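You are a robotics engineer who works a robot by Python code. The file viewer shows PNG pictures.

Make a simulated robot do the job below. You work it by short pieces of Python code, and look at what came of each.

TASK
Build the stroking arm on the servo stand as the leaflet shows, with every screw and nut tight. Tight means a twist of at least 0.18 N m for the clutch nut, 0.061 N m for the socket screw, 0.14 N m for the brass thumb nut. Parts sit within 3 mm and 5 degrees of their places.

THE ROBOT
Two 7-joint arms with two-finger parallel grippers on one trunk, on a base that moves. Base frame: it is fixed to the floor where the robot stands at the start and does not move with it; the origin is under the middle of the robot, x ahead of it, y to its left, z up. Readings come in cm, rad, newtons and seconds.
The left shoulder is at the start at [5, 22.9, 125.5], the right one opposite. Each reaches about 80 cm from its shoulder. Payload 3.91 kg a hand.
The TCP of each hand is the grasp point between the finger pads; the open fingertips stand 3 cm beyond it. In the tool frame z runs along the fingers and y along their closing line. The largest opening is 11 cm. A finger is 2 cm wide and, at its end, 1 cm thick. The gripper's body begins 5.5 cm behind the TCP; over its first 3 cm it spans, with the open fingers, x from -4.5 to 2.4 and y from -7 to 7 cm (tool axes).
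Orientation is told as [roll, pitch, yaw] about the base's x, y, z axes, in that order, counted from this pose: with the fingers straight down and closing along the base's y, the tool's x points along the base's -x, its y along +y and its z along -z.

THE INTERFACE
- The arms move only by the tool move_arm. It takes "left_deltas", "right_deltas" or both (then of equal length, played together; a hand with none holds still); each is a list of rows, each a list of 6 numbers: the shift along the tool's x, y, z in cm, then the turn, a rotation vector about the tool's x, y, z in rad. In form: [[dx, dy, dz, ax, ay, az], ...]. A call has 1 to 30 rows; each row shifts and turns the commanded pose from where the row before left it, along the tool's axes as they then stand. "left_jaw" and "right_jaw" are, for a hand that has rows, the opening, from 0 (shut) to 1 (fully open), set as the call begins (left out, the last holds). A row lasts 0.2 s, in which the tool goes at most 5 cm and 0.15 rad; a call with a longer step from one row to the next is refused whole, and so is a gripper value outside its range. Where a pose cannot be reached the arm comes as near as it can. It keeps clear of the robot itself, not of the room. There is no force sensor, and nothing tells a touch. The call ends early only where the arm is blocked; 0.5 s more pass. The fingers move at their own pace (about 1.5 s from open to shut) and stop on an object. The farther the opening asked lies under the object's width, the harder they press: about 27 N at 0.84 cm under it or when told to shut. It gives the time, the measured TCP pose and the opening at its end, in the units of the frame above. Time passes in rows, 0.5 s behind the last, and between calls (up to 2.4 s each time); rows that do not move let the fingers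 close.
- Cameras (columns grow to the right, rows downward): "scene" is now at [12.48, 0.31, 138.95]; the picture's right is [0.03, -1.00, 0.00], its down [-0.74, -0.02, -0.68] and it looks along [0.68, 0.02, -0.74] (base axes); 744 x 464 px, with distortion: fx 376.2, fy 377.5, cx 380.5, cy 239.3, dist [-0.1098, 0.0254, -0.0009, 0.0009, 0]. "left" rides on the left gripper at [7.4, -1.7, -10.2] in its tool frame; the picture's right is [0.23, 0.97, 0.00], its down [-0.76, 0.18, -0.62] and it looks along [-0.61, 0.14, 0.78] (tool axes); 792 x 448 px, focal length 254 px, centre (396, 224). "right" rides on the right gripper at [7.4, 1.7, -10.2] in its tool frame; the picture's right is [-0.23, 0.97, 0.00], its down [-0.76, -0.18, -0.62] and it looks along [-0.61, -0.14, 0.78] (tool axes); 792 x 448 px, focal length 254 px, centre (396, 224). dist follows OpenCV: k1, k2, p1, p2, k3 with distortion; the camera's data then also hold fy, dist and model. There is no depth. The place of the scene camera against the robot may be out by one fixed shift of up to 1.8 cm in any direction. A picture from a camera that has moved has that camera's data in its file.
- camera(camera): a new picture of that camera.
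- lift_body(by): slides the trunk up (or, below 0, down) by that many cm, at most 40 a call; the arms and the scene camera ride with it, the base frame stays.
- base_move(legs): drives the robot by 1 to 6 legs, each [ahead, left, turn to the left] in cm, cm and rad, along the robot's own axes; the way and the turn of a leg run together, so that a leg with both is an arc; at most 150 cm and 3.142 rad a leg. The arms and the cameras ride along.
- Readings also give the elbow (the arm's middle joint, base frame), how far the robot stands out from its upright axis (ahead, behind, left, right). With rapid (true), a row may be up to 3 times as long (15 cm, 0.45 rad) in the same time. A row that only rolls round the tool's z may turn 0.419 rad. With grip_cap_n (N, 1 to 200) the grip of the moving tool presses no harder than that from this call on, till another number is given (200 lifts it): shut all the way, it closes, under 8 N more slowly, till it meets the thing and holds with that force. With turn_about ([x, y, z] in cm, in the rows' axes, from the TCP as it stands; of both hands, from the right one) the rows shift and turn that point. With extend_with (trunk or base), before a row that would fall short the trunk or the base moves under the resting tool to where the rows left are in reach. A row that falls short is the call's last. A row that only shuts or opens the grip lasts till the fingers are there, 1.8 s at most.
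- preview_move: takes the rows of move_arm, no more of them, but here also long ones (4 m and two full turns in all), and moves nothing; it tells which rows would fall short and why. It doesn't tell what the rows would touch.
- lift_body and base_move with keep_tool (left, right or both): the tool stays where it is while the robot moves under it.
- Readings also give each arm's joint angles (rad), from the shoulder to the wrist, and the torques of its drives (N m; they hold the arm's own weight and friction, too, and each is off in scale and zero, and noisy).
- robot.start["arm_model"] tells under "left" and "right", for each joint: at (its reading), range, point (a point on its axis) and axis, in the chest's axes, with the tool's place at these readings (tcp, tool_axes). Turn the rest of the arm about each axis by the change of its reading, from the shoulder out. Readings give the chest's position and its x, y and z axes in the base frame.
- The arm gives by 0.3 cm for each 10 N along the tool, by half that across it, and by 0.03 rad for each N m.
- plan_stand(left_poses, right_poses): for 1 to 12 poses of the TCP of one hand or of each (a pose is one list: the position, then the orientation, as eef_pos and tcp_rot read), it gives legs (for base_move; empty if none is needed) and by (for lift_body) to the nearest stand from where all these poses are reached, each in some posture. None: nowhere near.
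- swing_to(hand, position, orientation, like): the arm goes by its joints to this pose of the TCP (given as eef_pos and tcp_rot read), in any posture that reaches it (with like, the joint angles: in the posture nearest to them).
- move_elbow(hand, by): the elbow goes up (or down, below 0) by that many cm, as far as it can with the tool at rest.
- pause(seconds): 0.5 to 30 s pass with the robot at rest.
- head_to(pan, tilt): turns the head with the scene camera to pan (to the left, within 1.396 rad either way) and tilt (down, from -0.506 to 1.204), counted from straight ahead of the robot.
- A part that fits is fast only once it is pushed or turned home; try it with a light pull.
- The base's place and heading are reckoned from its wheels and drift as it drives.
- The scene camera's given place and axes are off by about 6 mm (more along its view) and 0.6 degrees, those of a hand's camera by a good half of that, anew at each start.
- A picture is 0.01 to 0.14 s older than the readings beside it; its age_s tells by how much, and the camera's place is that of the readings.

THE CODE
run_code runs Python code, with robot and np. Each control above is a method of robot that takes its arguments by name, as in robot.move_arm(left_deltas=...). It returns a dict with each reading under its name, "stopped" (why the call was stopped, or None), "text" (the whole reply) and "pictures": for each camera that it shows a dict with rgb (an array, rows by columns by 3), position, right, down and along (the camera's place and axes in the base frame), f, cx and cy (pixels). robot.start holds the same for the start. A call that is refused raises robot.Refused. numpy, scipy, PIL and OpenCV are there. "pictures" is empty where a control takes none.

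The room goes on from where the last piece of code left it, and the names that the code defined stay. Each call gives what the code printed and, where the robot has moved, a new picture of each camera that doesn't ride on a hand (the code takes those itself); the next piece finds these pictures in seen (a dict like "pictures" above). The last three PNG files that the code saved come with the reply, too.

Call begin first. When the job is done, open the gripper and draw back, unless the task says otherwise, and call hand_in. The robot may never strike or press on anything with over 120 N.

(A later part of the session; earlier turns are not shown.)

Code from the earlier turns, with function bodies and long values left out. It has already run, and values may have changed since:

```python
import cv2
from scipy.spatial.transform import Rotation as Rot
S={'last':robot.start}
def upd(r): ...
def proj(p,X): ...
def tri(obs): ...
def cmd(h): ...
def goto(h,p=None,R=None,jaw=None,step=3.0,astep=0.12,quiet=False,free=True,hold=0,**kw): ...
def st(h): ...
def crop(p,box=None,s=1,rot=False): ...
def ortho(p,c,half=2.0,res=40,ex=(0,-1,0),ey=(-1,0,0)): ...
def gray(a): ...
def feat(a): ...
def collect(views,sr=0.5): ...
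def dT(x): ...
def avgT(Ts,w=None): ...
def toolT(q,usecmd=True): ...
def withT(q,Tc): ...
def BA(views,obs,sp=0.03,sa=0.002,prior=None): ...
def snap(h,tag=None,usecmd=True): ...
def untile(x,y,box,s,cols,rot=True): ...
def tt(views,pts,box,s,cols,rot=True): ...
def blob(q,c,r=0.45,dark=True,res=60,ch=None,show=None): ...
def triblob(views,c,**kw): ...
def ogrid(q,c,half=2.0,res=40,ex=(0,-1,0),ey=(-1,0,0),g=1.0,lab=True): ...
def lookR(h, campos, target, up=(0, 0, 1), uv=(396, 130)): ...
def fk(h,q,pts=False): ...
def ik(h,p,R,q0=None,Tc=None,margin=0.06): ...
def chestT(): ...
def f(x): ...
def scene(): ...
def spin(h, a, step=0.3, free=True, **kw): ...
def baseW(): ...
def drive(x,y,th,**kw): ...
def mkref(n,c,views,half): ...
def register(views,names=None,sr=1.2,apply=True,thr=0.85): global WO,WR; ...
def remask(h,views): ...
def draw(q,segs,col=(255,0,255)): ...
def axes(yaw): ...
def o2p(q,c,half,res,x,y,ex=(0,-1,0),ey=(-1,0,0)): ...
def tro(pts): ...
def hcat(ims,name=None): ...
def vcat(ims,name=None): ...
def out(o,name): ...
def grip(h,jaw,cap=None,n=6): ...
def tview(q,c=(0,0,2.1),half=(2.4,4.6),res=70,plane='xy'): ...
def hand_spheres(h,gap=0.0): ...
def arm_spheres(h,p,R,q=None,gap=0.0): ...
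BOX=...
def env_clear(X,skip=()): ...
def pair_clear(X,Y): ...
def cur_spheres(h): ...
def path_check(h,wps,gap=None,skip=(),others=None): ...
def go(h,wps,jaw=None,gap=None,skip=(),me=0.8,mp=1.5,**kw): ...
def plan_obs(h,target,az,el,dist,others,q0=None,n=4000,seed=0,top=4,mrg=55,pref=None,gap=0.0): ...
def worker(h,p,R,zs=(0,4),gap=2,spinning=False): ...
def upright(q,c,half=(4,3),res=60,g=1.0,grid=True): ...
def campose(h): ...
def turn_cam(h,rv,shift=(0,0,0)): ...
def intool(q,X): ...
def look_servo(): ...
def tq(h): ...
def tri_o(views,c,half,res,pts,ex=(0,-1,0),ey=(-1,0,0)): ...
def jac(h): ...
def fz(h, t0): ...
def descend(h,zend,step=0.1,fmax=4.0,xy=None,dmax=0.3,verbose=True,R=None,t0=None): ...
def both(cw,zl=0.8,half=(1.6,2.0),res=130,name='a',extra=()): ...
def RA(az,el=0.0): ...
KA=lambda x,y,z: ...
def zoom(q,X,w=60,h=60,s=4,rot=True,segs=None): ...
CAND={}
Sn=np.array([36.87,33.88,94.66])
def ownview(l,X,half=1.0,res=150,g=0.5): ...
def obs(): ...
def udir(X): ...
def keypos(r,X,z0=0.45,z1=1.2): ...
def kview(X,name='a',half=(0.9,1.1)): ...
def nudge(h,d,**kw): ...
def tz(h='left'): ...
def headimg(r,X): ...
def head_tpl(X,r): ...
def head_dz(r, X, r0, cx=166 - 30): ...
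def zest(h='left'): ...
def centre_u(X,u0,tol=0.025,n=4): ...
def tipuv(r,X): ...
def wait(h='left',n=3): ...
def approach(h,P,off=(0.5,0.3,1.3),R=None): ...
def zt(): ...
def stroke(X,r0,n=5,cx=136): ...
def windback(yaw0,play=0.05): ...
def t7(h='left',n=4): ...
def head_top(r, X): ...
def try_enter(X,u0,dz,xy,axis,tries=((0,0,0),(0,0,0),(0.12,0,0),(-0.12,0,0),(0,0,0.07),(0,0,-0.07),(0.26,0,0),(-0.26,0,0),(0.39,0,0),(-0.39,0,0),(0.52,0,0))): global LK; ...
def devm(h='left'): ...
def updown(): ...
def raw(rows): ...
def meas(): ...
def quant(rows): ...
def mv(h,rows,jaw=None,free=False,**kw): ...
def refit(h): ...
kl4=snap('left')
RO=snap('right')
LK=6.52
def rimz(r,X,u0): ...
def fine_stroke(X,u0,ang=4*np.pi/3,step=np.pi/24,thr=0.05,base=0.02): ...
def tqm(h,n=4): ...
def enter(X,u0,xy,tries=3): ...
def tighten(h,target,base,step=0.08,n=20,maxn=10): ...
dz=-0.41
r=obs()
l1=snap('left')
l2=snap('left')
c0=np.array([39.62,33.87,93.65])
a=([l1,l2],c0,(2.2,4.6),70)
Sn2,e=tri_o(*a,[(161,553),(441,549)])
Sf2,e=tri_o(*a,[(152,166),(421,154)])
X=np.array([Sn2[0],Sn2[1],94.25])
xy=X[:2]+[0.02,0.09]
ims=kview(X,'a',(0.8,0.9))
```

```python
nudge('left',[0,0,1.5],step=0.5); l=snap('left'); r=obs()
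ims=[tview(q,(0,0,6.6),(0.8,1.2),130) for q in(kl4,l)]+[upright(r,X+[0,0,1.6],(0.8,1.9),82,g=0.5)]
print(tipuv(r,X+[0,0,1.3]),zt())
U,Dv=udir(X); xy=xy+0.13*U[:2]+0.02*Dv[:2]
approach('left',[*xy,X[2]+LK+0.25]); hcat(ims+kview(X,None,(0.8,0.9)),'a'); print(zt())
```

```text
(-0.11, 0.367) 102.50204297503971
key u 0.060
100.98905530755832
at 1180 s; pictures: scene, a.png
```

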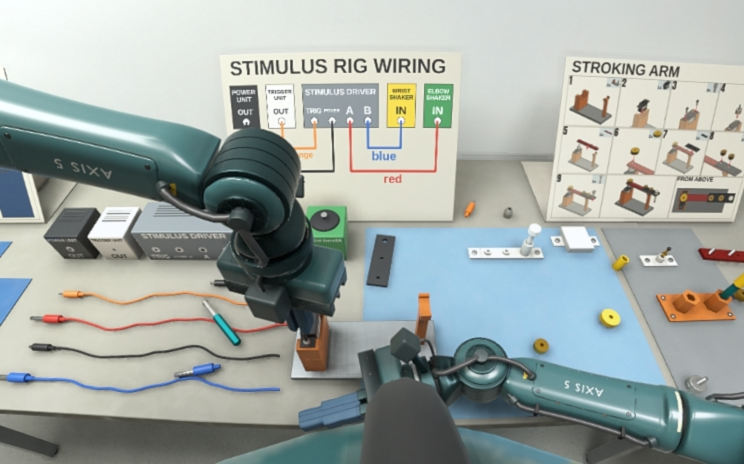

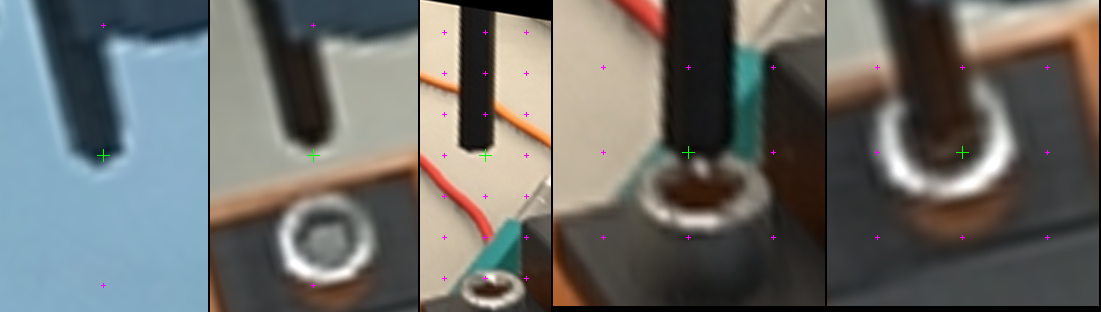

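```python
TIP=np.array([-0.19,0.0,0.0])
def kspin(a,step=0.135,dz=0.0):
    n=int(np.ceil(abs(a)/step-1e-6)); R=Rot.from_euler('z',a/n).as_matrix(); t=TIP-R@TIP
    mv('left',[[t[0],t[1],dz/n,0,0,a/n]]*n)
def tipxy():
    p,R=cmd('left'); return (p+R@TIP)[:2]
def enter(X,u0,txy):
    U,Dv=udir(X); txy=np.array(txy,float); ztop=X[2]+LK; off=(cmd('left')[1]@TIP)[:2]
    for k in range(4):
        approach('left',[*(txy-off),ztop+0.25]); u=keypos(obs(),X,0.6,1.2)
        if abs(u-u0)<0.035 or k==3: break
        txy=txy+0.7*(u0-u)*U[:2]
    ims=kview(X,None,(0.7,0.8)); t0=tqm('left',3)
    descend('left',ztop-0.4,step=0.1,fmax=3.2,t0=t0,verbose=False); dep=ztop-zt(); u2=keypos(obs(),X,0.6,1.2)
    print('u %.2f %.2f depth %.2f cmd %.2f'%(u,u2,dep,ztop-cmd('left')[0][2]))
    if dep<0.24 and abs(u2-u0)<0.07:
        for j in range(9):
            kspin(0.13 if j else -0.13)
            if j in(1,4) and cmd('left')[0][2]>ztop-0.33: nudge('left',[0,0,-0.06])
            dep=ztop-zt()
            if dep>0.24: break
        print(' after turning',j,round(dep,2))
    if 0.24<=dep<0.5 and abs(keypos(obs(),X,0.6,1.2)-u0)<0.1:
        descend('left',ztop-0.38,step=0.1,fmax=2.5,t0=None,verbose=False)
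        p=cmd('left')[0]; goto('left',[p[0],p[1],zt()-0.03],free=False,quiet=True); return txy,ims+kview(X,None,(0.7,0.8))
    hcat(ims+kview(X,None,(0.7,0.8)),'b'); nudge('left',[0,0,0.9],step=0.3)
    raise RuntimeError('no entry')
def tighten(target,base,step=0.13,n=14,maxn=12):
    for i in range(maxn):
        t=base-t7('left',n); print('t %.3f'%t,tz(),'u %.2f'%keypos(obs(),X,0.6,1.2))
        if t>=target or S['last']['left_joint angles'][6]<-2.8: break
        kspin(step)
    return t
mv('left',[[0]*6]*2,grip_cap_n=200)
txy,ims=enter(X,0.085,tipxy()+0.02*U[:2]+0.03*Dv[:2])
tighten(0.105,0.02); hcat(ims+[upright(obs(),X,(0.8,0.8),170)],'a')
```

```text
key u 0.077
u 0.08 0.09 depth -0.07 cmd 0.05
 after turning 8 0.2
key u 0.087
Traceback (most recent call last):
  File "code102", line 36, in <module>
    txy,ims=enter(X,0.085,tipxy()+0.02*U[:2]+0.03*Dv[:2])
            ~~~~~^^^^^^^^^^^^^^^^^^^^^^^^^^^^^^^^^^^^^^^^
  File "code102", line 28, in enter
    raise RuntimeError('no entry')
RuntimeError: no entry
at 1197 s; pictures: scene, b.png
```

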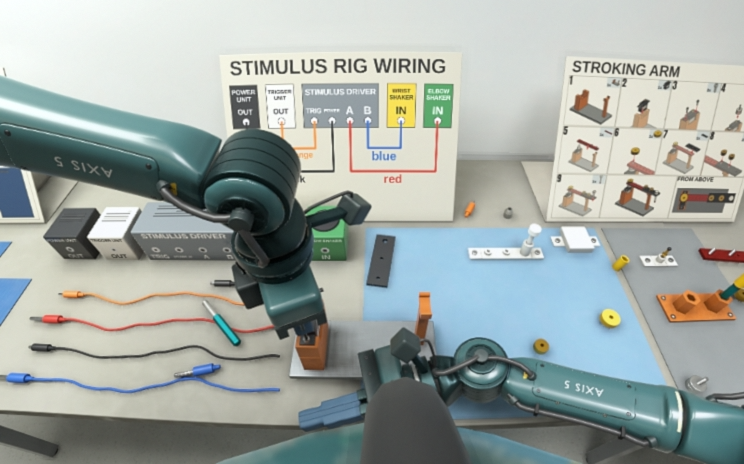

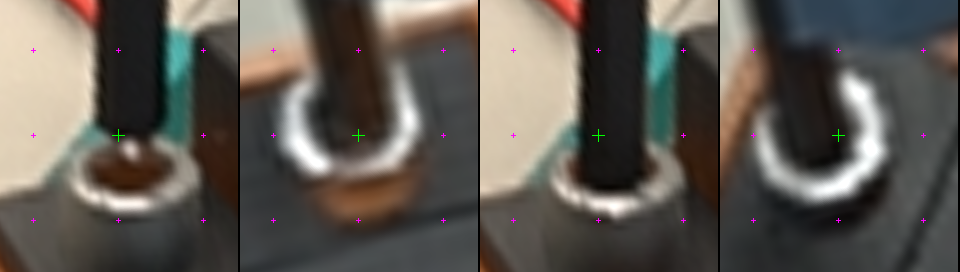

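```python
def enter(X,u0,txy,ph=9):
    U,Dv=udir(X); txy=np.array(txy,float); ztop=X[2]+LK; off=(cmd('left')[1]@TIP)[:2]
    for k in range(4):
        approach('left',[*(txy-off),ztop+0.25]); u=keypos(obs(),X,0.6,1.2)
        if abs(u-u0)<0.035 or k==3: break
        txy=txy+0.7*(u0-u)*U[:2]
    ims=kview(X,None,(0.7,0.8)); log=[]
    def follow():
        for i in range(5):
            z=zt(); zc=max(z-0.14,ztop-0.5); p=cmd('left')[0]
            if p[2]-zc<0.04: break
            goto('left',[p[0],p[1],zc],free=False,quiet=True)
        return ztop-zt()
    goto('left',[*(txy-off),ztop-0.08],step=0.15,free=False,quiet=True); dep=follow(); u2=keypos(obs(),X,0.6,1.2); log.append(round(dep,2))
    if dep<0.25 and abs(u2-u0)<0.07:
        for j in range(ph):
            kspin(0.13 if j else -0.13); dep=follow(); log.append(round(dep,2))
            if dep>0.25 or abs(keypos(obs(),X,0.6,1.2)-u0)>0.09: break
    u3=keypos(obs(),X,0.6,1.2); print('u %.2f %.2f %.2f'%(u,u2,u3),'depth',log)
    if 0.25<=dep<0.5 and abs(u3-u0)<0.1:
        p=cmd('left')[0]; goto('left',[p[0],p[1],ztop-dep-0.03],free=False,quiet=True); return txy,ims+kview(X,None,(0.7,0.8))
    hcat(ims+kview(X,None,(0.7,0.8)),'b'); nudge('left',[0,0,0.9],step=0.3)
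    raise RuntimeError('no entry')
txy=tipxy(); kspin(-np.pi/3)
txy,ims=enter(X,0.085,txy)
tighten(0.105,0.02); hcat(ims+[upright(obs(),X,(0.8,0.8),170)],'a')
```

```text
key u 0.080
u 0.08 0.12 0.23 depth [np.float64(-0.4), np.float64(-0.43), np.float64(-0.5)]
key u 0.240
Traceback (most recent call last):
  File "code103", line 26, in <module>
    txy,ims=enter(X,0.085,txy)
            ~~~~~^^^^^^^^^^^^^
  File "code103", line 24, in enter
    raise RuntimeError('no entry')
RuntimeError: no entry
at 1208 s; pictures: scene, b.png
```

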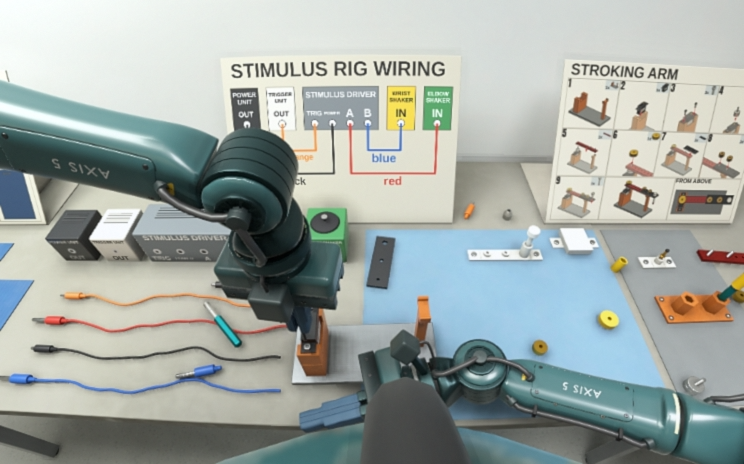

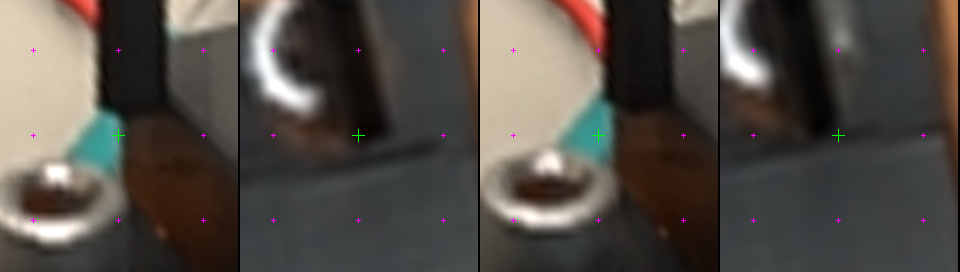

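```python
def ring(q,c,ro=0.39,ri=0.0,sr=1.0,res=50,ch=None,sign=1):
    a=ortho(q,c,sr+ro+0.2,res).astype(np.float32); g=a.mean(2) if ch is None else (a@np.array(ch,np.float32))
    n=int(round(2*(ro+0.2)*res)); yy,xx=(np.mgrid[:n,:n]+.5)/res-(ro+0.2); rr=np.hypot(xx,yy)
    t=cv2.GaussianBlur((sign*((rr<ro)&(rr>=ri))).astype(np.float32),(0,0),1.5); r=cv2.matchTemplate(g,t,cv2.TM_CCOEFF_NORMED)
    j,i=np.unravel_index(r.argmax(),r.shape); m=(r.shape[0]-1)/2
    return np.array(c,float)+[-(j-m)/res,-(i-m)/res,0],round(float(r.max()),2)
def survey_screws(guess_n,guess_f,zn,zf):
    vs=[]
    for p,r in [([guess_n[0]+0.5,guess_n[1]-3,106],[0,0,1.57]),([guess_n[0]-1,guess_n[1],106],[0,0,3.0])]:
        go('left',[(p,r)]); vs.append(snap('left'))
    o=[]
    for g,z in((guess_n,zn),(guess_f,zf)):
        f=[ring(q,[g[0],g[1],z],0.39,0.2) for q in vs]; print(f); X,e=tri([(q,proj(q,x)) for q,(x,s_) in zip(vs,f)]); print(X,e); o.append(np.mean([x for x,s_ in f],0))
    return o,vs
nudge('left',[0,0,3],step=1)
(Xn,Xf),vs=survey_screws([36.1,33.6],[41.6,33.8],94.3,94.7)
hcat([ogrid(q,(Xn+Xf)/2*[1,1,0]+[0,0,94.3],(2.2,4.6),55) for q in vs],'a'); print(Xn,Xf,np.arctan2(*(Xf-Xn)[1::-1]))
```

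```text
env 7.9 tower | other arm 6.3 | ik 0.00 q [ 1.78  0.51 -1.8   2.14 -1.48  1.37  0.03] | every row is in reach
l t 1211.7 pos [ 36.43  30.52 106.01] rpy [ 0.003 -0.002  1.569] dev [-0.16 -0.07  0.01] [ 0.002  0.003 -0.001] gap 0.35 q [ 1.78  0.5  -1.8   2.14 -1.48  1.36  0.04]
env 9.0 chest | other arm 6.5 | ik 0.00 q [ 1.84  0.61 -1.86  2.25 -1.48  1.33  1.45] | every row is in reach
l t 1214.4 pos [ 35.08  33.67 105.9 ] rpy [0.    0.002 3.001] dev [-0.02  0.06 -0.09] [-0.    -0.002  0.001] gap 0.35 q [ 1.83  0.61 -1.86  2.25 -1.49  1.33  1.46]
[(array([36.4 , 33.64, 94.3 ]), 0.47), (array([36.  , 33.68, 94.3 ]), 0.75)]
[36.253 33.617 94.542] [0.185, 0.185]
[(array([41.52, 34.12, 94.7 ]), 0.73), (array([41.48, 33.94, 94.7 ]), 0.73)]
[41.485 33.95  95.02 ] [0.014, 0.014]
[36.2  33.66 94.3 ] [41.5  34.03 94.7 ] 0.06969823994399045
at 1214 s; pictures: scene, a.png
```

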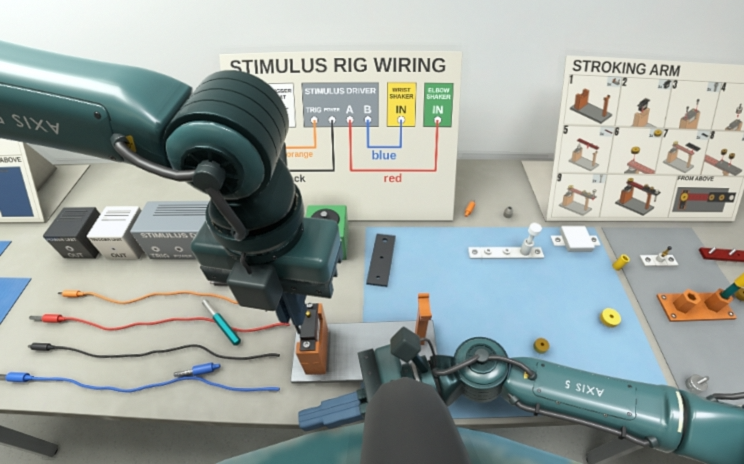

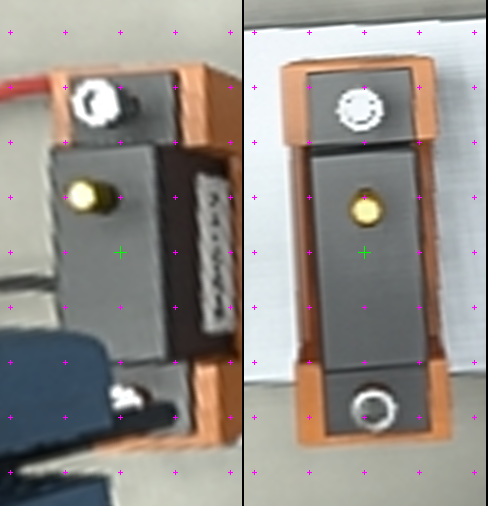

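```python
Xn=np.array([36.0,33.68,94.28]); Xf=np.array([41.48,33.94,94.68]); X=Xn; U,Dv=udir(X)
txy=X[:2]+[0.0,0.08]
goto('left',[*(txy-(cmd('left')[1]@TIP)[:2]),103],step=1.5)
approach('left',[*(txy-(cmd('left')[1]@TIP)[:2]),X[2]+LK+0.25]); ims=kview(X,'a',(0.8,0.9)); print(zt())
```

```text
l t 1215.5 pos [ 36.16  33.73 102.86] rpy [-0.001  0.003  2.995] dev [-0.03 -0.01 -0.13] [ 0.001 -0.003 -0.005] gap 0.35 q [ 1.77  0.6  -1.91  2.21 -1.58  1.29  1.44]
key u 0.183
101.02032957363997
at 1218 s; pictures: scene, a.png
```

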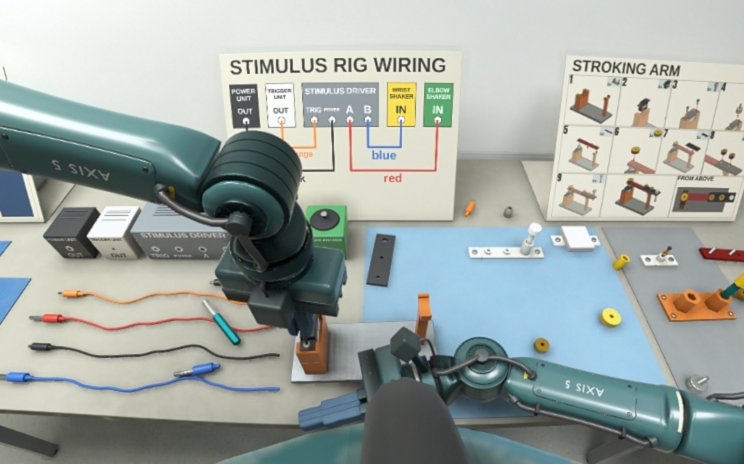

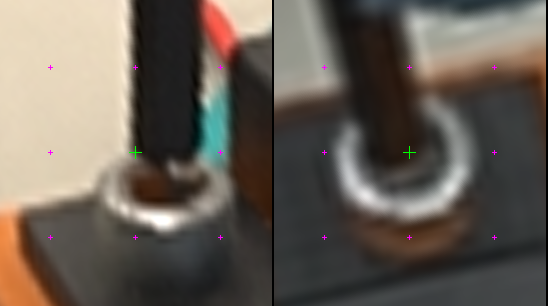

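```python
base=t7('left',30); print('free',base)
txy,ims=enter(X,0.173,txy+[0.0,0.06])
tighten(0.105,base); hcat(ims+[upright(obs(),X,(0.8,0.8),170)],'a')
```

```text
free 0.02966666666666667
key u 0.173
u 0.18 0.17 0.18 depth [np.float64(-0.0), np.float64(0.01), np.float64(0.04), np.float64(0.01), np.float64(0.05), np.float64(0.11), np.float64(0.07), np.float64(0.03), np.float64(0.09), np.float64(0.06)]
key u 0.183
Traceback (most recent call last):
  File "code106", line 3, in <module>
    txy,ims=enter(X,0.173,txy+[0.0,0.06])
            ~~~~~^^^^^^^^^^^^^^^^^^^^^^^^
  File "code103", line 24, in enter
    raise RuntimeError('no entry')
RuntimeError: no entry
at 1244 s; pictures: scene, b.png
```

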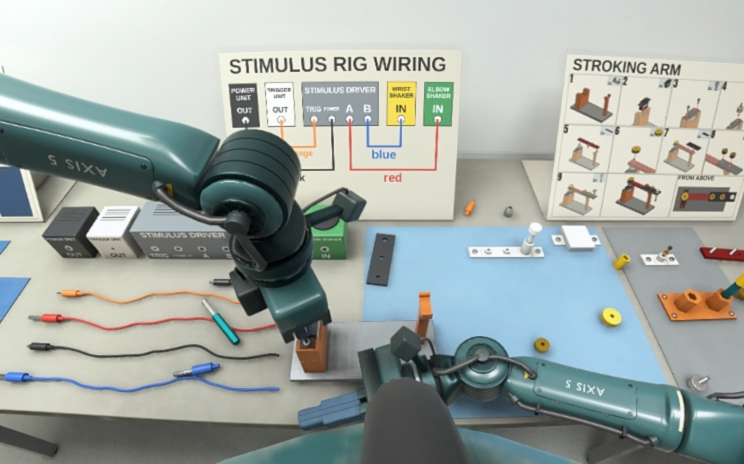

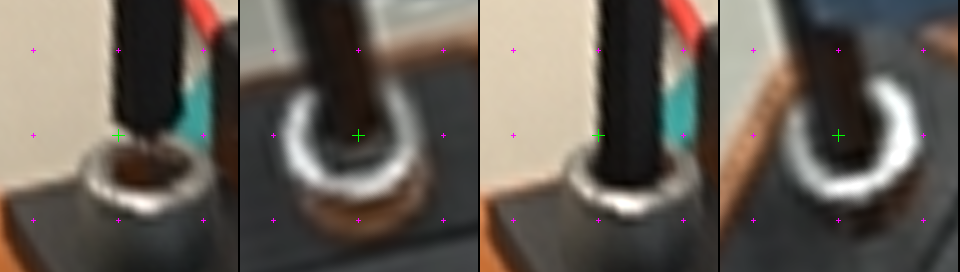

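```python
def stand_shift(r,rref,X):
    c=np.array(X)+[0.3,-1.4,-1.6]; a=upright(rref,c,(0.9,0.9),60,grid=False); b=upright(r,c,(1.6,1.6),60,grid=False)
    res=cv2.matchTemplate(feat(b),feat(a),cv2.TM_CCOEFF_NORMED); j,i=np.unravel_index(res.argmax(),res.shape); m=(res.shape[0]-1)/2
    return round((i-m)/60,2),round((m-j)/60,2)
def enter(X,u0,txy,ph=22,press=0.2,back=0.15):
    U,Dv=udir(X); txy=np.array(txy,float); ztop=X[2]+LK; off=(cmd('left')[1]@TIP)[:2]
    for k in range(4):
        approach('left',[*(txy-off),ztop+0.25]); u=keypos(obs(),X,0.6,1.2)
        if abs(u-u0)<0.035 or k==3: break
        txy=txy+0.7*(u0-u)*U[:2]
    ims=kview(X,None,(0.7,0.8)); log=[]
    def follow():
        for i in range(5):
            z=zt(); zc=max(z-press,ztop-0.48); p=cmd('left')[0]
            if p[2]-zc<0.05: break
            goto('left',[p[0],p[1],zc],free=False,quiet=True)
        return ztop-zt()
    goto('left',[*(txy-off),ztop-0.08],step=0.15,free=False,quiet=True); dep=follow(); u2=keypos(obs(),X,0.6,1.2); log.append(round(dep,2))
    if dep<0.23 and abs(u2-u0)<0.07:
        for j in range(ph):
            kspin(0.054 if j else -back,step=0.027); dep=follow(); log.append(round(dep,2))
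            if dep>0.23 or abs(keypos(obs(),X,0.6,1.2)-u0)>0.09: break
    u3=keypos(obs(),X,0.6,1.2); print('u %.2f %.2f %.2f'%(u,u2,u3),'depth',[float(x) for x in log])
    if 0.23<=dep<0.5 and abs(u3-u0)<0.1:
        p=cmd('left')[0]; goto('left',[p[0],p[1],ztop-dep-0.05],free=False,quiet=True); return txy,ims+kview(X,None,(0.7,0.8))
    hcat(ims+kview(X,None,(0.7,0.8)),'b'); raise RuntimeError('no entry (still in contact)')
RREF=obs(); print(keypos(RREF,X,0.9,1.5)); txy=tipxy(); kspin(-np.pi/3+0.13)
txy,ims=enter(X,0.173,txy)
tighten(0.105,base); r=obs(); print(stand_shift(r,RREF,X)); hcat(ims+[upright(r,X,(0.8,0.8),170)],'a')
```

```text
0.27
key u 0.180
u 0.18 0.22 0.28 depth [-0.06, -0.09, -0.09, -0.01]
key u 0.282
Traceback (most recent call last):
  File "code107", line 29, in <module>
    txy,ims=enter(X,0.173,txy)
            ~~~~~^^^^^^^^^^^^^
  File "code107", line 27, in enter
    hcat(ims+kview(X,None,(0.7,0.8)),'b'); raise RuntimeError('no entry (still in contact)')
                                           ^^^^^^^^^^^^^^^^^^^^^^^^^^^^^^^^^^^^^^^^^^^^^^^^^
RuntimeError: no entry (still in contact)
at 1254 s; pictures: scene, b.png
```

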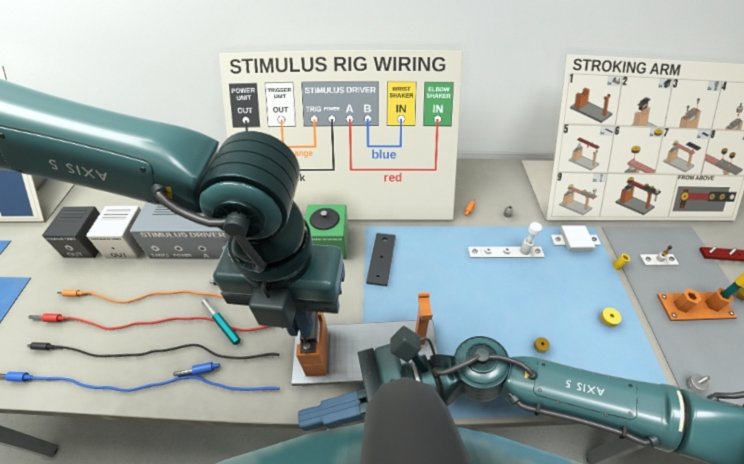

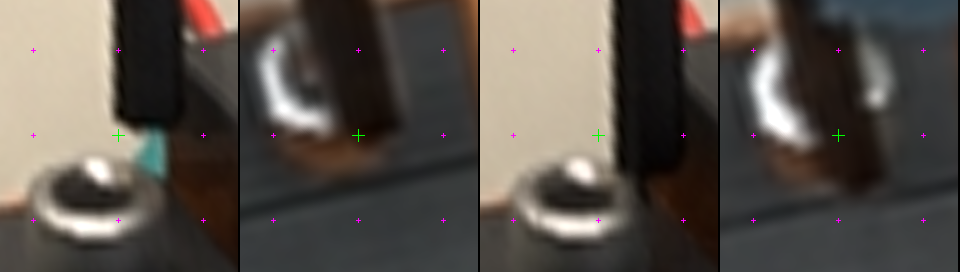

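```python
print(tz())
nudge('left',[0,0,1.0],step=0.25); r=obs(); print(stand_shift(r,RREF,X))
nudge('left',[0,0,3],step=1)
def survey(gn,gf):
    vs=[];o=[]
    for dx in(-1.0,-3.0):
        go('left',[([gn[0]+dx,gn[1],106],[0,0,3.0])]); vs.append(snap('left'))
    for g in(gn,gf):
        f=[ring(q,g,0.39,0.2) for q in vs]; print(f); o.append(np.mean([x for x,s_ in f],0))
    return o,vs
(Xn,Xf),vs=survey([35.7,33.6,94.28],[41.2,33.9,94.68]); r=obs()
print(Xn,Xf,np.arctan2(*(Xf-Xn)[1::-1]),np.linalg.norm((Xf-Xn)[:2]))
hcat([ogrid(vs[0],(Xn+Xf)/2*[1,1,0]+[0,0,94.3],(2.2,4.6),45),upright(r,Xn,(1.2,1.2),170,g=0.5),ogrid(r,Xn,1.2,170,g=0.5)],'a')
```

```text
z 100.80 dev [-0.01  0.04  0.14] q7 1.51 t7 -0.01 gap 0.35
(np.float64(-0.35), np.float64(-0.48))
env 8.5 chest | other arm 8.6 | ik 0.00 q [ 1.83  0.61 -1.87  2.26 -1.49  1.32  1.47] | every row is in reach
l t 1256.9 pos [ 34.62  33.68 105.92] rpy [0.003 0.007 3.001] dev [-0.08  0.07 -0.06] [-0.004 -0.006  0.001] gap 0.35 q [ 1.83  0.61 -1.87  2.27 -1.5   1.32  1.48]
env 6.5 chest | other arm 8.4 | ik 0.00 q [ 1.84  0.61 -1.86  2.33 -1.51  1.32  1.54] | every row is in reach
l t 1257.6 pos [ 32.78  33.63 105.98] rpy [ 0.005 -0.001  3.003] dev [ 0.08  0.03 -0.02] [-0.005  0.002  0.003] gap 0.35 q [ 1.83  0.61 -1.86  2.33 -1.51  1.32  1.54]
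[(array([35.6 , 33.54, 94.28]), 0.6), (array([35.66, 33.54, 94.28]), 0.77)]
[(array([41.1 , 33.94, 94.68]), 0.74), (array([41.14, 33.9 , 94.68]), 0.59)]
[35.63 33.54 94.28] [41.12 33.92 94.68] 0.06910653617962448 5.503135469893507
at 1258 s; pictures: scene, a.png
```

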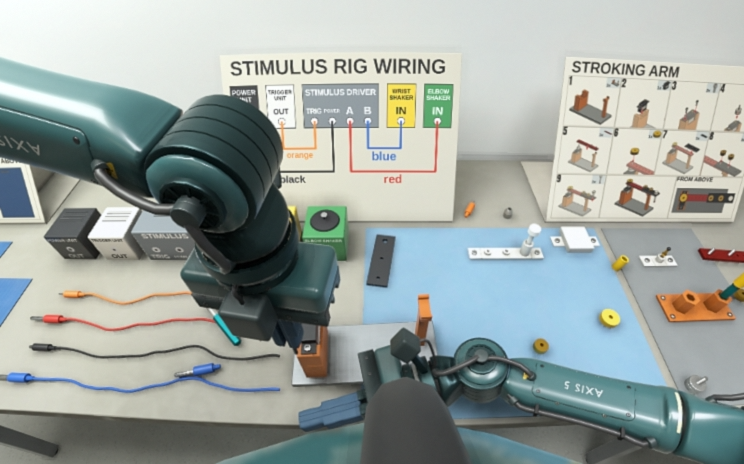

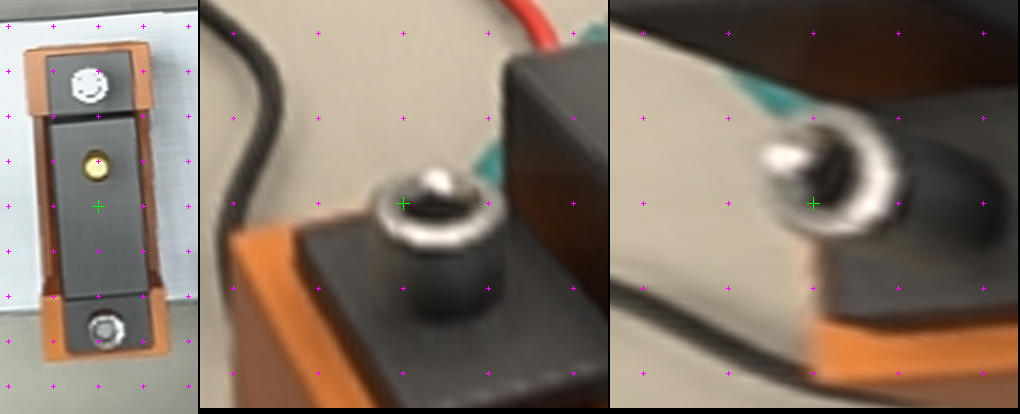

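```python
def follow(X,press=0.2):
    ztop=X[2]+LK
    for i in range(5):
        z=zt(); zc=max(z-press,ztop-0.52); p=cmd('left')[0]
        if p[2]-zc<0.05: break
        goto('left',[p[0],p[1],zc],free=False,quiet=True)
    return ztop-zt()
def hover(X,u0,txy):
    U,Dv=udir(X); txy=np.array(txy,float); off=(cmd('left')[1]@TIP)[:2]
    for k in range(4):
        approach('left',[*(txy-off),X[2]+LK+0.3]); u=keypos(obs(),X,0.6,1.2)
        if abs(u-u0)<0.035 or k==3: break
        txy=txy+0.7*(u0-u)*U[:2]
    S['tfree']=tqm('left',4); return txy
def seat(X,u0,ph=22,back=0.1):
    ztop=X[2]+LK; p=cmd('left')[0]; log=[]
    goto('left',[p[0],p[1],ztop-0.03],step=0.15,free=False,quiet=True); dep=follow(X); u2=keypos(obs(),X,0.6,1.2); log.append(round(dep,2))
    if dep<0.25 and abs(u2-u0)<0.07:
        for j in range(ph):
            kspin(0.054 if j else -back,step=0.027); dep=follow(X); t=base-t7('left',3)
            if t>0.025: t=base-t7('left',10)
            log.append((round(dep,2),round(t,2)))
            if t>0.03:
                for k in range(4):
                    kspin(-0.04,step=0.02); dep=follow(X); log.append(('b',round(dep,2)))
                    if dep>0.25: break
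                break
            if dep>0.25 or abs(keypos(obs(),X,0.6,1.2)-u0)>0.09: break
    u3=keypos(obs(),X,0.6,1.2); print('u %.2f %.2f'%(u2,u3),'depth',str(log).replace('np.float64',''))
    ok=0.25<=dep<0.55 and abs(u3-u0)<0.1
    if ok: p=cmd('left')[0]; goto('left',[p[0],p[1],ztop-dep-0.05],free=False,quiet=True)
    return ok
def withdraw(X,unload=True):
    if unload:
        for k in range(8):
            kspin(-0.04,step=0.02); t=base-t7('left',10); print('%.3f'%t,end=' ')
            if t<0.012: break
        kspin(-0.04,step=0.02)
    z0=cmd('left')[0][2]; fs=[]
    while cmd('left')[0][2]<X[2]+LK+0.45:
        nudge('left',[0,0,0.1]); f=fz('left',S['tfree']); fs.append(round(f,1))
        if f<-4.5:
            f=np.mean([f]+[(upd(robot.pause(seconds=.5)),fz('left',S['tfree']))[1] for i in range(3)])
            if f<-4.5:
                kspin(-0.04,step=0.02); kspin(0.04,step=0.02); fs.append('w')
                if fs.count('w')>2: nudge('left',[0,0,-0.2]); print(fs); raise RuntimeError('key sticks')
    nudge('left',[0,0,0.5],step=0.25); print('out',fs,'stand',[float(x) for x in stand_shift(obs(),RREF,X)])
X=Xn; RREF=obs(); U,Dv=udir(X)
goto('left',[*(X[:2]-(cmd('left')[1]@TIP)[:2]),103],[0,0,2.9],step=1.5)
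txy=hover(X,0.2,X[:2]+[0.0,0.14]); _=kview(X,'a',(0.8,0.9)); print(txy-X[:2],zt())
```

```text
l t 1258.5 pos [ 35.85  33.43 102.93] rpy [0.002 0.    2.903] dev [ 0.03 -0.07 -0.07] [-0.002  0.001  0.003] gap 0.35 q [ 1.76  0.59 -1.91  2.21 -1.58  1.29  1.36]
key u 0.190
[-0.078  0.164] 101.18993278333471
at 1268 s; pictures: scene, a.png
```

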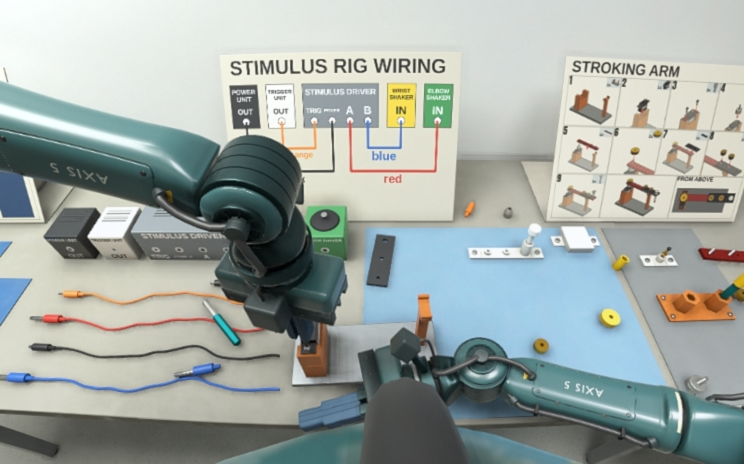

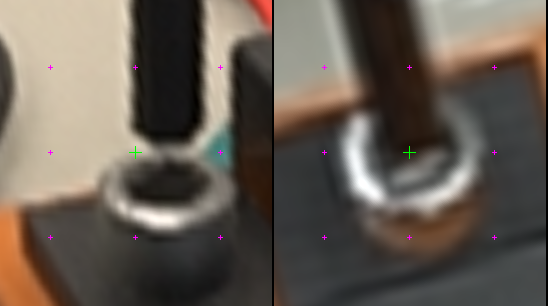

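```python
ok=seat(X,0.2); print(ok,tz(),stand_shift(obs(),RREF,X)); _=kview(X,'a',(0.8,0.9))
```

```text
u 0.18 0.19 depth [(-0.12), ((-0.09), 0.0), ((-0.05), -0.01), ((-0.08), -0.0), ((-0.06), 0.02), ((-0.09), 0.01), ((-0.05), -0.01), ((-0.05), 0.02), ((-0.03), 0.01), ((-0.06), -0.0), ((0.22), -0.0), ((0.22), 0.01), ((0.22), 0.02), ((0.26), 0.03)]
True z 100.64 dev [-0.02  0.11  0.15] q7 0.83 t7 0.06 gap 0.35 (np.float64(0.0), np.float64(-0.02))
key u 0.187
at 1321 s; pictures: scene, a.png
```

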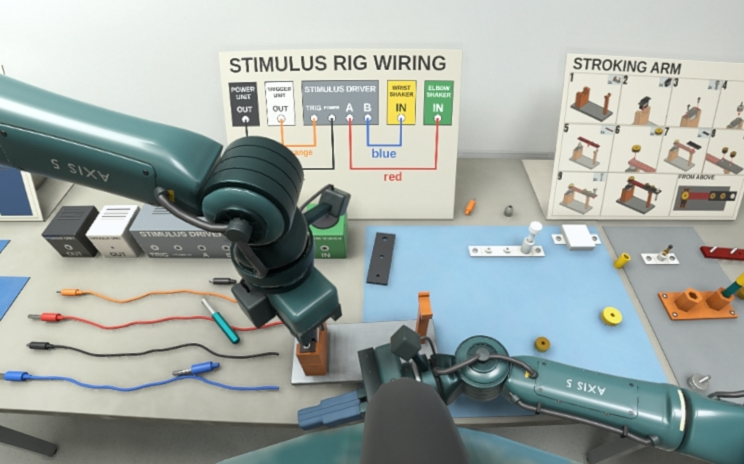

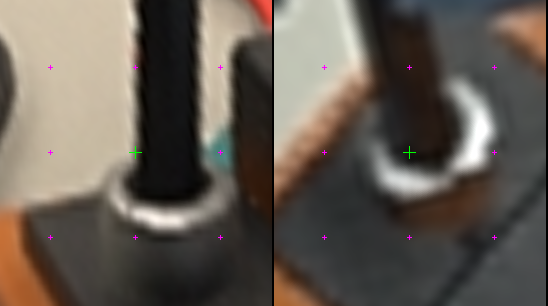

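```python
LK=6.66
def tighten(target,base,step=0.1,n=16,maxn=14):
    log=[]
    for i in range(maxn):
        kspin(step,step=0.05); t=base-t7('left',n); log.append((round(t,3),S['last']['left_finger_gap']))
        if t>=target-0.008:
            t=base-t7('left',2*n); log.append(round(t,3))
        if t>=target-0.004 or S['last']['left_joint angles'][6]<-2.8: break
    print(log); print(tz(),'stand',[float(x) for x in stand_shift(obs(),RREF,X)]); return t
tighten(0.105,base,step=0.07)
```

```text
[(0.117, 0.35), 0.109]
z 100.63 dev [0.   0.14 0.14] q7 0.75 t7 -0.11 gap 0.35 stand [-0.02, -0.02]
at 1346 s; pictures: scene
```

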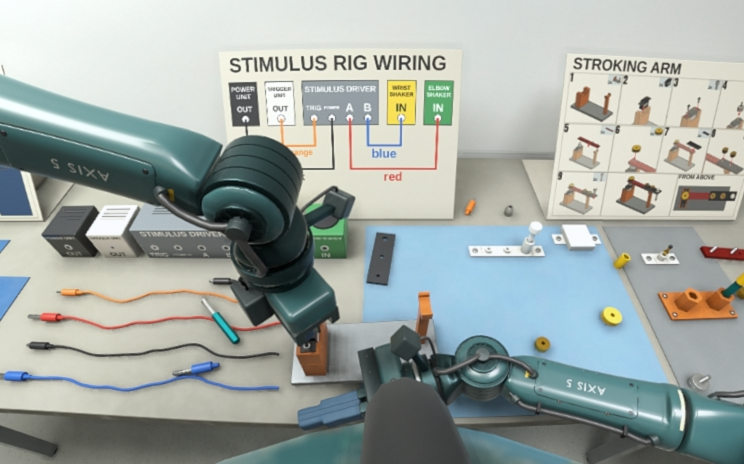

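```python
withdraw(X); r=obs(); l=snap('left'); print(tipuv(r,X+[0,0,0.6]),zt())
hcat([upright(r,X+[0,0,0.4],(0.9,1.2),140,g=0.5)]+[tview(q,(0,0,6.6),(0.8,1.2),130) for q in(kl4,l)],'a')
```

```text
0.059 0.031 0.022 0.021 0.028 0.015 0.030 0.049 out [0.1, -6.2, 'w', -4.1, -7.1, 'w', -1.3, -1.5, -1.8, -0.8, -1.1, -1.0] stand [-0.02, 0.0]
(0.213, 0.447) 101.98987035764259
at 1400 s; pictures: scene, a.png
```

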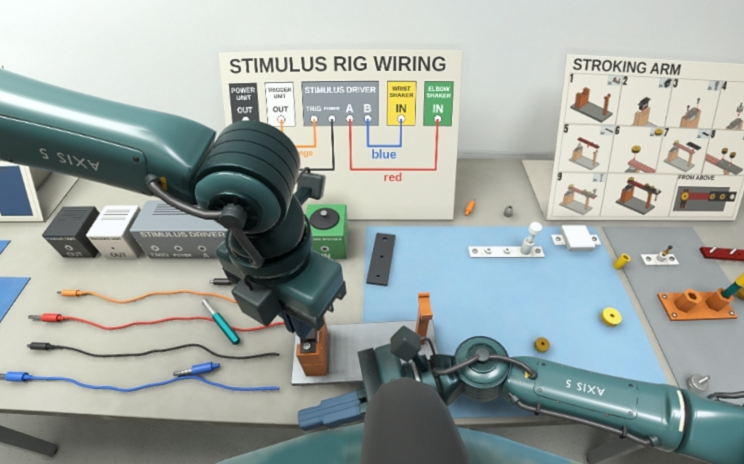

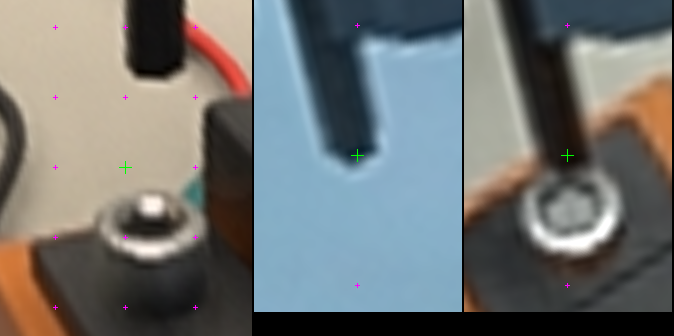

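```python
BOX['tower']=([34.7,32.0,85],[42.1,35.5,95.5]); BOX['post']=([38.7,17.9,85],[42.2,19.7,97]); BOX['plate']=([34.2,16.6,85],[44.4,37.3,86.5])
nudge('left',[0,0,3],step=1); go('left',[([41.2,33.9,105],[0,0,2.9])]); l=snap('left')
Ysp=worker('left',[41.1,33.9,100.3],[0,0,0],(0,2),0.4,True)
for az_,ds in[(-2.15,16),(-2.3,16)]:
    CAND[az_]=plan_obs('right',Xf,az_,0.42,ds,Ysp,n=5000,top=2,mrg=90,pref=cmd('right')[1])
hcat([tview(q,(0,0,6.6),(0.8,1.2),130) for q in(kl4,l)],'a')
```

```text
env 6.4 tower | other arm 9.1 | ik 0.00 q [ 1.81  0.58 -1.88  2.03 -1.46  1.32  1.16] | every row is in reach
l t 1401.9 pos [ 41.17  33.9  105.09] rpy [-0.002  0.002  2.899] dev [-0.03  0.    0.09] [ 0.001 -0.002 -0.001] gap 0.35 q [ 1.82  0.58 -1.89  2.04 -1.47  1.32  1.17]
worker q [ 1.73  0.56 -1.96  2.01 -1.57  1.24 -1.72] 0.0005714470014305771
0 p [29.  32.1 94.7] rpy [-1.74  1.34  3.08] uv [684.  91.] env 2.7 chest pair 7.5 q [ 0.3   0.52 -1.16  1.82 -0.84  0.58 -1.6 ]
1 p [29.5 31.8 93.9] rpy [-1.47  1.42 -2.92] uv [666.  97.] env 2.3 post pair 7.4 q [ 0.34  0.54 -1.19  1.81 -0.89  0.57 -1.62]
0 p [29.1 33.1 93.3] rpy [ 0.1   1.52 -1.38] uv [688. 134.] env 2.6 chest pair 7.1 q [ 0.33  0.51 -1.2   1.81 -0.98  0.51 -1.71]
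1 p [29.5 31.7 91.7] rpy [ 0.23  1.36 -1.24] uv [684.  97.] env 2.3 post pair 7.0 q [ 0.49  0.58 -1.36  1.86 -1.14  0.41 -1.51]
at 1402 s; pictures: scene, a.png
```

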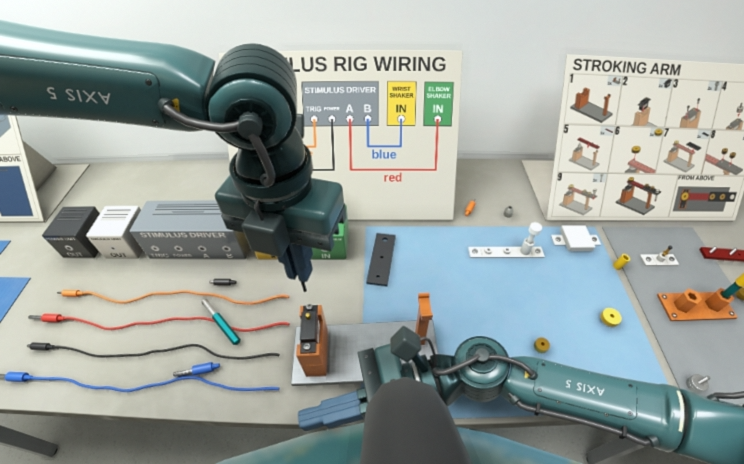

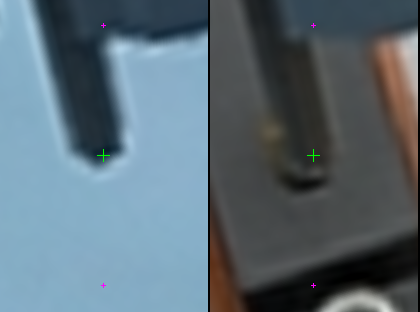

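```python
p,R=CAND[-2.15][0]; p0,R0_=cmd('right')
go('right',[(p0+[0,0,2],R0_),(p,R)],gap=0,step=1.5,astep=0.06); RO=snap('right'); RREF=obs()
goto('left',[41.2,29,105],[0,0,2.9]); l=snap('left')
def tipfit(l,ref):
    a=tview(ref,(0,0,6.6),(0.8,1.2),130).astype(np.float32).mean(2); b=tview(l,(0,0,6.6),(0.8,1.2),130).astype(np.float32).mean(2)
    def end(a):
        col=cv2.GaussianBlur(a,(0,0),2)[:,88:108].mean(1); return 110+np.argmax(np.diff(col)[110:220])
    return (end(b)-end(a))/130
dx=tipfit(l,kl4); TIP=np.array([-0.06+dx-0.03,0,0]); print(TIP); LK=6.59
i0=tview(l,(0,0,6.6),(0.8,1.2),130)
X=Xf; U,Dv=udir(X); i1=upright(RO,X,(0.8,0.9),170,g=0.5)
goto('left',[*(X[:2]-(cmd('left')[1]@TIP)[:2]),103.5],[0,0,2.9],step=1.5)
txy=X[:2]+[0,0.12]; approach('left',[*(txy-(cmd('left')[1]@TIP)[:2]),X[2]+LK+0.3]); hcat([i0,i1]+kview(X,None,(0.8,0.9)),'a'); print(zt(),U,Dv)
```

```text
env 2.0 post | other arm 8.8 | ik 0.00 q [ 0.3   0.52 -1.16  1.82 -0.84  0.58 -1.6 ] | every row is in reach
r t 1404.5 pos [29.11 32.15 94.72] rpy [-1.733  1.336  3.091] dev [ 0.13  0.01 -0.01] [-0.002 -0.     0.003] gap 0.0 q [ 0.3   0.52 -1.17  1.81 -0.84  0.58 -1.61]
l t 1405.4 pos [ 41.15  29.   104.99] rpy [-0.002  0.003  2.898] dev [-0.05 -0.   -0.02] [ 0.001 -0.003 -0.002] gap 0.35 q [ 1.79  0.42 -1.86  1.95 -1.45  1.32  1.24]
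[-0.013  0.     0.   ]
l t 1406.5 pos [ 41.15  33.82 103.54] rpy [ 0.001 -0.002  2.9  ] dev [ 0.02 -0.08  0.04] [-0.     0.002 -0.   ] gap 0.35 q [ 1.79  0.58 -1.92  2.03 -1.49  1.29  1.16]
key u 0.090
101.56138235622596 [ 0.84  -0.542  0.   ] [0.542 0.84  0.   ]
at 1409 s; pictures: scene, a.png
```

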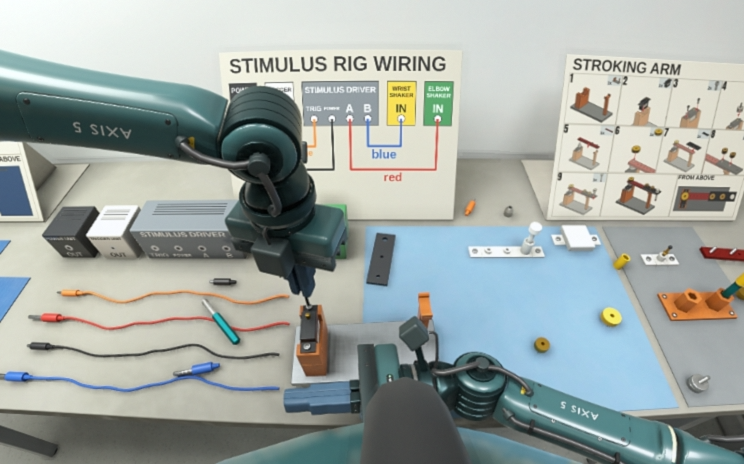

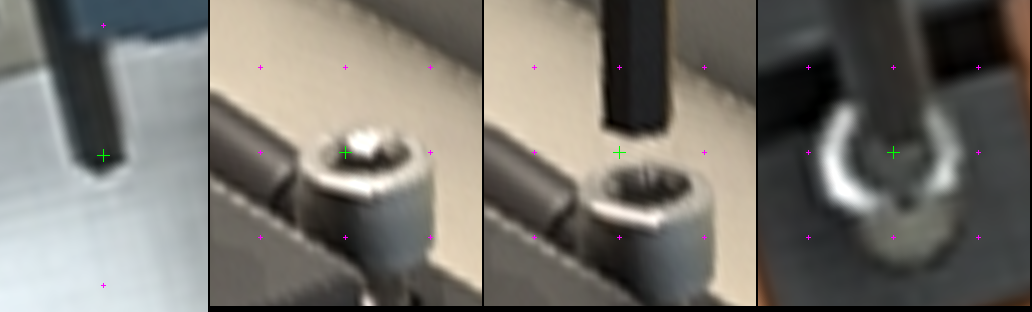

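```python
RREF=obs(); u0=0.15; TIP=np.zeros(3)
def seat_static(X,u0,txy,phs=(0,0.17,0.34,0.51,0.68,0.85,0.085,0.255,0.425,0.595,0.765,0.935)):
    last=0; ztop=X[2]+LK; log=[]
    for ph in phs:
        if ph!=last: nudge('left',[0,0,0.7],step=0.35); kspin(-(ph-last)); last=ph
        txy=hover(X,u0,txy); p=cmd('left')[0]
        goto('left',[p[0],p[1],ztop-0.05],step=0.15,free=False,quiet=True); dep=follow(X,0.17); u=keypos(obs(),X,0.6,1.2); log.append((ph,round(dep,2),round(float(u),2)))
        if dep>0.25: break
    print(log); ok=0.25<dep<0.55 and abs(u-u0)<0.1
    if ok: p=cmd('left')[0]; goto('left',[p[0],p[1],ztop-dep-0.04],free=False,quiet=True)
    return ok,txy
ok,txy=seat_static(X,u0,txy+0.04*U[:2]+[0,-0.02],(0,0.17,0.34,0.51,0.68,0.85)); print(ok,tz()); _=kview(X,'a',(0.8,0.9))
```

```text
[(0, np.float64(0.02), 0.16), (0.17, np.float64(0.01), 0.16), (0.34, np.float64(0.07), 0.16), (0.51, np.float64(0.05), 0.16), (0.68, np.float64(0.1), 0.16), (0.85, np.float64(0.28), 0.15)]
True z 101.04 dev [ 0.06 -0.1   0.1 ] q7 2.03 t7 0.03 gap 0.35
key u 0.143
at 1463 s; pictures: scene, a.png
```

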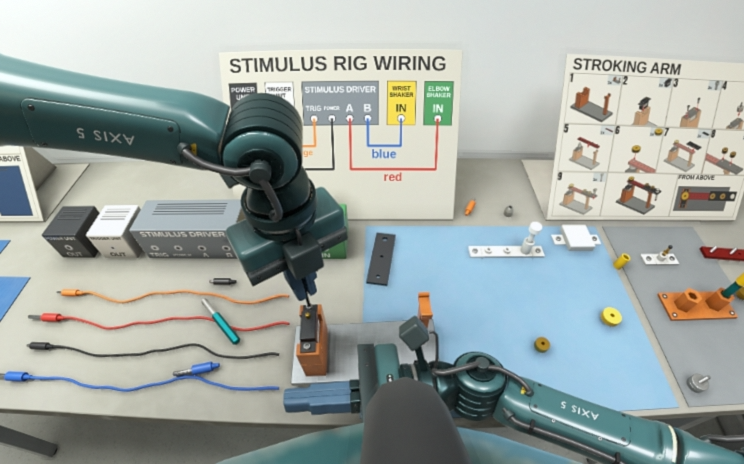

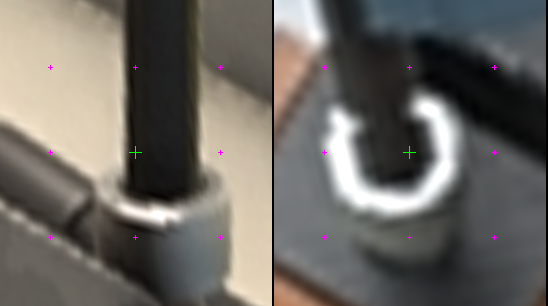

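```python
TOT=0.0; X0=Xf.copy()
def run(ang):
    global TOT,X
    n=int(np.ceil(ang/0.9))
    for i in range(n):
        spin_=ang/n; mv('left',[[0,0,0,0,0,spin_/4]]*4); nudge('left',[0,0,-0.01]); TOT+=spin_
        t=base-t7('left',2)
        if t>0.06 and base-t7('left',8)>0.045: print('torque',t); return True
    return False
def cycle_back():
    global X,txy,TOT
    X=X0+[0,0,-0.0127*TOT]; kspin(-0.13,step=0.065); TOT-=0.13; withdraw(X,unload=False)
    q7=S['last']['left_joint angles'][6]; k=int((2.75-q7)//(np.pi/3)); spin('left',-k*np.pi/3,step=0.4,free=False)
    ok,txy=seat_static(X,u0,txy,(0,-0.12,0.12,-0.26,0.26,0.4,-0.4,0.52))
    if not ok: kview(X,'b'); raise RuntimeError('no entry')
ims=[]
for k in range(3):
    hit=run(S['last']['left_joint angles'][6]+2.85); r=obs(); ims.append(upright(r,X0+[0,0,-0.3],(0.8,1.0),130,g=0.5)); print('TOT %.1f'%TOT,tz())
    if hit: break
    cycle_back()
hcat(ims,'a')
```

```text
TOT 4.9 z 100.99 dev [ 0.1  -0.14  0.11] q7 -2.85 t7 0.02 gap 0.35
out [-0.8, -0.2, -0.1, -1.0, -0.6, -0.7, -0.5, -1.0] stand [0.0, 0.03]
[(0, np.float64(0.35), 0.16)]
TOT 10.1 z 100.82 dev [ 0.06 -0.2   0.06] q7 -2.85 t7 0.04 gap 0.35
out [0.3, -1.3, -1.6, 0.9, -0.9, -0.9, -0.9, -0.9, -1.0] stand [0.0, 0.03]
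[(0, np.float64(0.26), 0.17)]
TOT 15.3 z 100.76 dev [ 0.11  0.01 -0.02] q7 -2.84 t7 0.00 gap 0.35
out [-1.3, -1.2, -1.6, -0.7, -1.1, -0.6, 0.1, -1.4] stand [0.0, 0.03]
[(0, np.float64(0.35), 0.18)]
at 1553 s; pictures: scene, a.png
```

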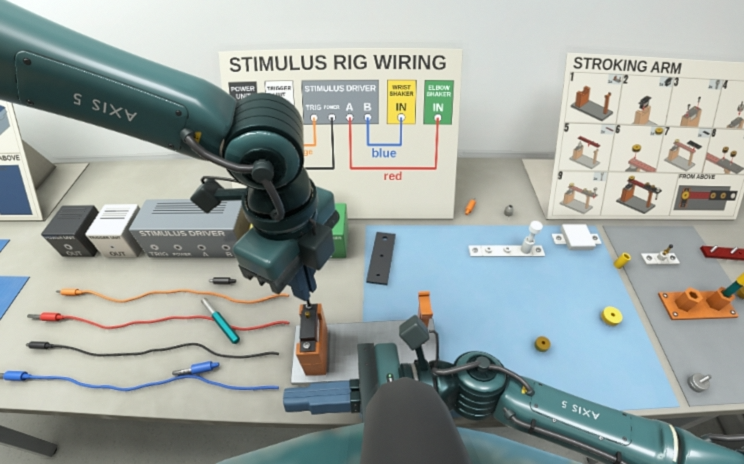

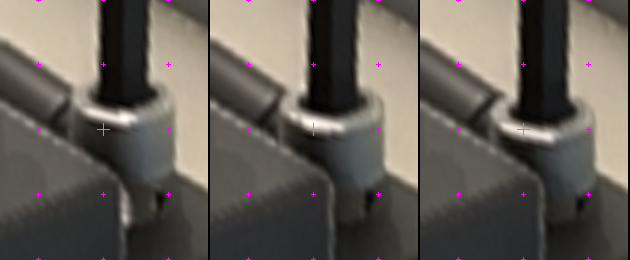

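```python
def run(ang,chunk=0.9):
    global TOT,X
    n=int(np.ceil(ang/chunk)); log=[]
    for i in range(n):
        spin_=ang/n; mv('left',[[0,0,0,0,0,spin_/4]]*4); TOT+=spin_
        if i%2==0 or chunk>0.6: nudge('left',[0,0,-0.01])
        t=base-t7('left',3)
        if t>0.045: t=base-t7('left',12)
        log.append(round(t,2))
        if t>0.05: print('torque',log); return True
    print(log); return False
ims=[]
for k in range(4):
    hit=run(S['last']['left_joint angles'][6]+2.85,0.9 if TOT<24 else 0.45); r=obs(); ims.append(upright(r,X0+[0,0,-0.3],(0.8,1.0),130,g=0.5)); print('TOT %.1f'%TOT,tz())
    if hit or k==3: break
    cycle_back()
hcat(ims,'a')
```

```text
[0.01, -0.02, 0.01, 0.01, 0.0, -0.0]
TOT 20.6 z 100.86 dev [-0.   -0.04  0.23] q7 -2.82 t7 0.04 gap 0.35
out [-0.2, -2.6, -1.7, -1.1, -1.0, -1.3, -0.9, -1.5, -1.1] stand [0.0, 0.03]
[(0, np.float64(0.33), 0.16)]
[0.01, 0.02, 0.01, 0.02, 0.02, 0.03]
TOT 25.8 z 100.57 dev [-0.01 -0.04 -0.  ] q7 -2.83 t7 0.03 gap 0.35
out [1.5, -0.2, -1.0, -2.0, -0.8, -1.6, -1.4, -1.1, -0.3] stand [0.0, 0.02]
[(0, np.float64(0.31), 0.17)]
[0.01, -0.01, -0.01, -0.02, -0.0, -0.0, -0.0, 0.0, 0.01, 0.02, -0.02, 0.01]
TOT 31.0 z 100.62 dev [-0.07 -0.    0.09] q7 -2.81 t7 0.05 gap 0.35
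out [-1.6, -1.4, -1.4, -1.4, -1.9, -1.2, -1.6, -1.2] stand [0.0, 0.02]
[(0, np.float64(0.28), 0.15)]
torque [-0.0, 0.03, 0.04, 0.04, 0.04, 0.08]
TOT 33.6 z 100.60 dev [0.04 0.06 0.07] q7 -0.14 t7 -0.02 gap 0.35
at 1686 s; pictures: scene, a.png
```

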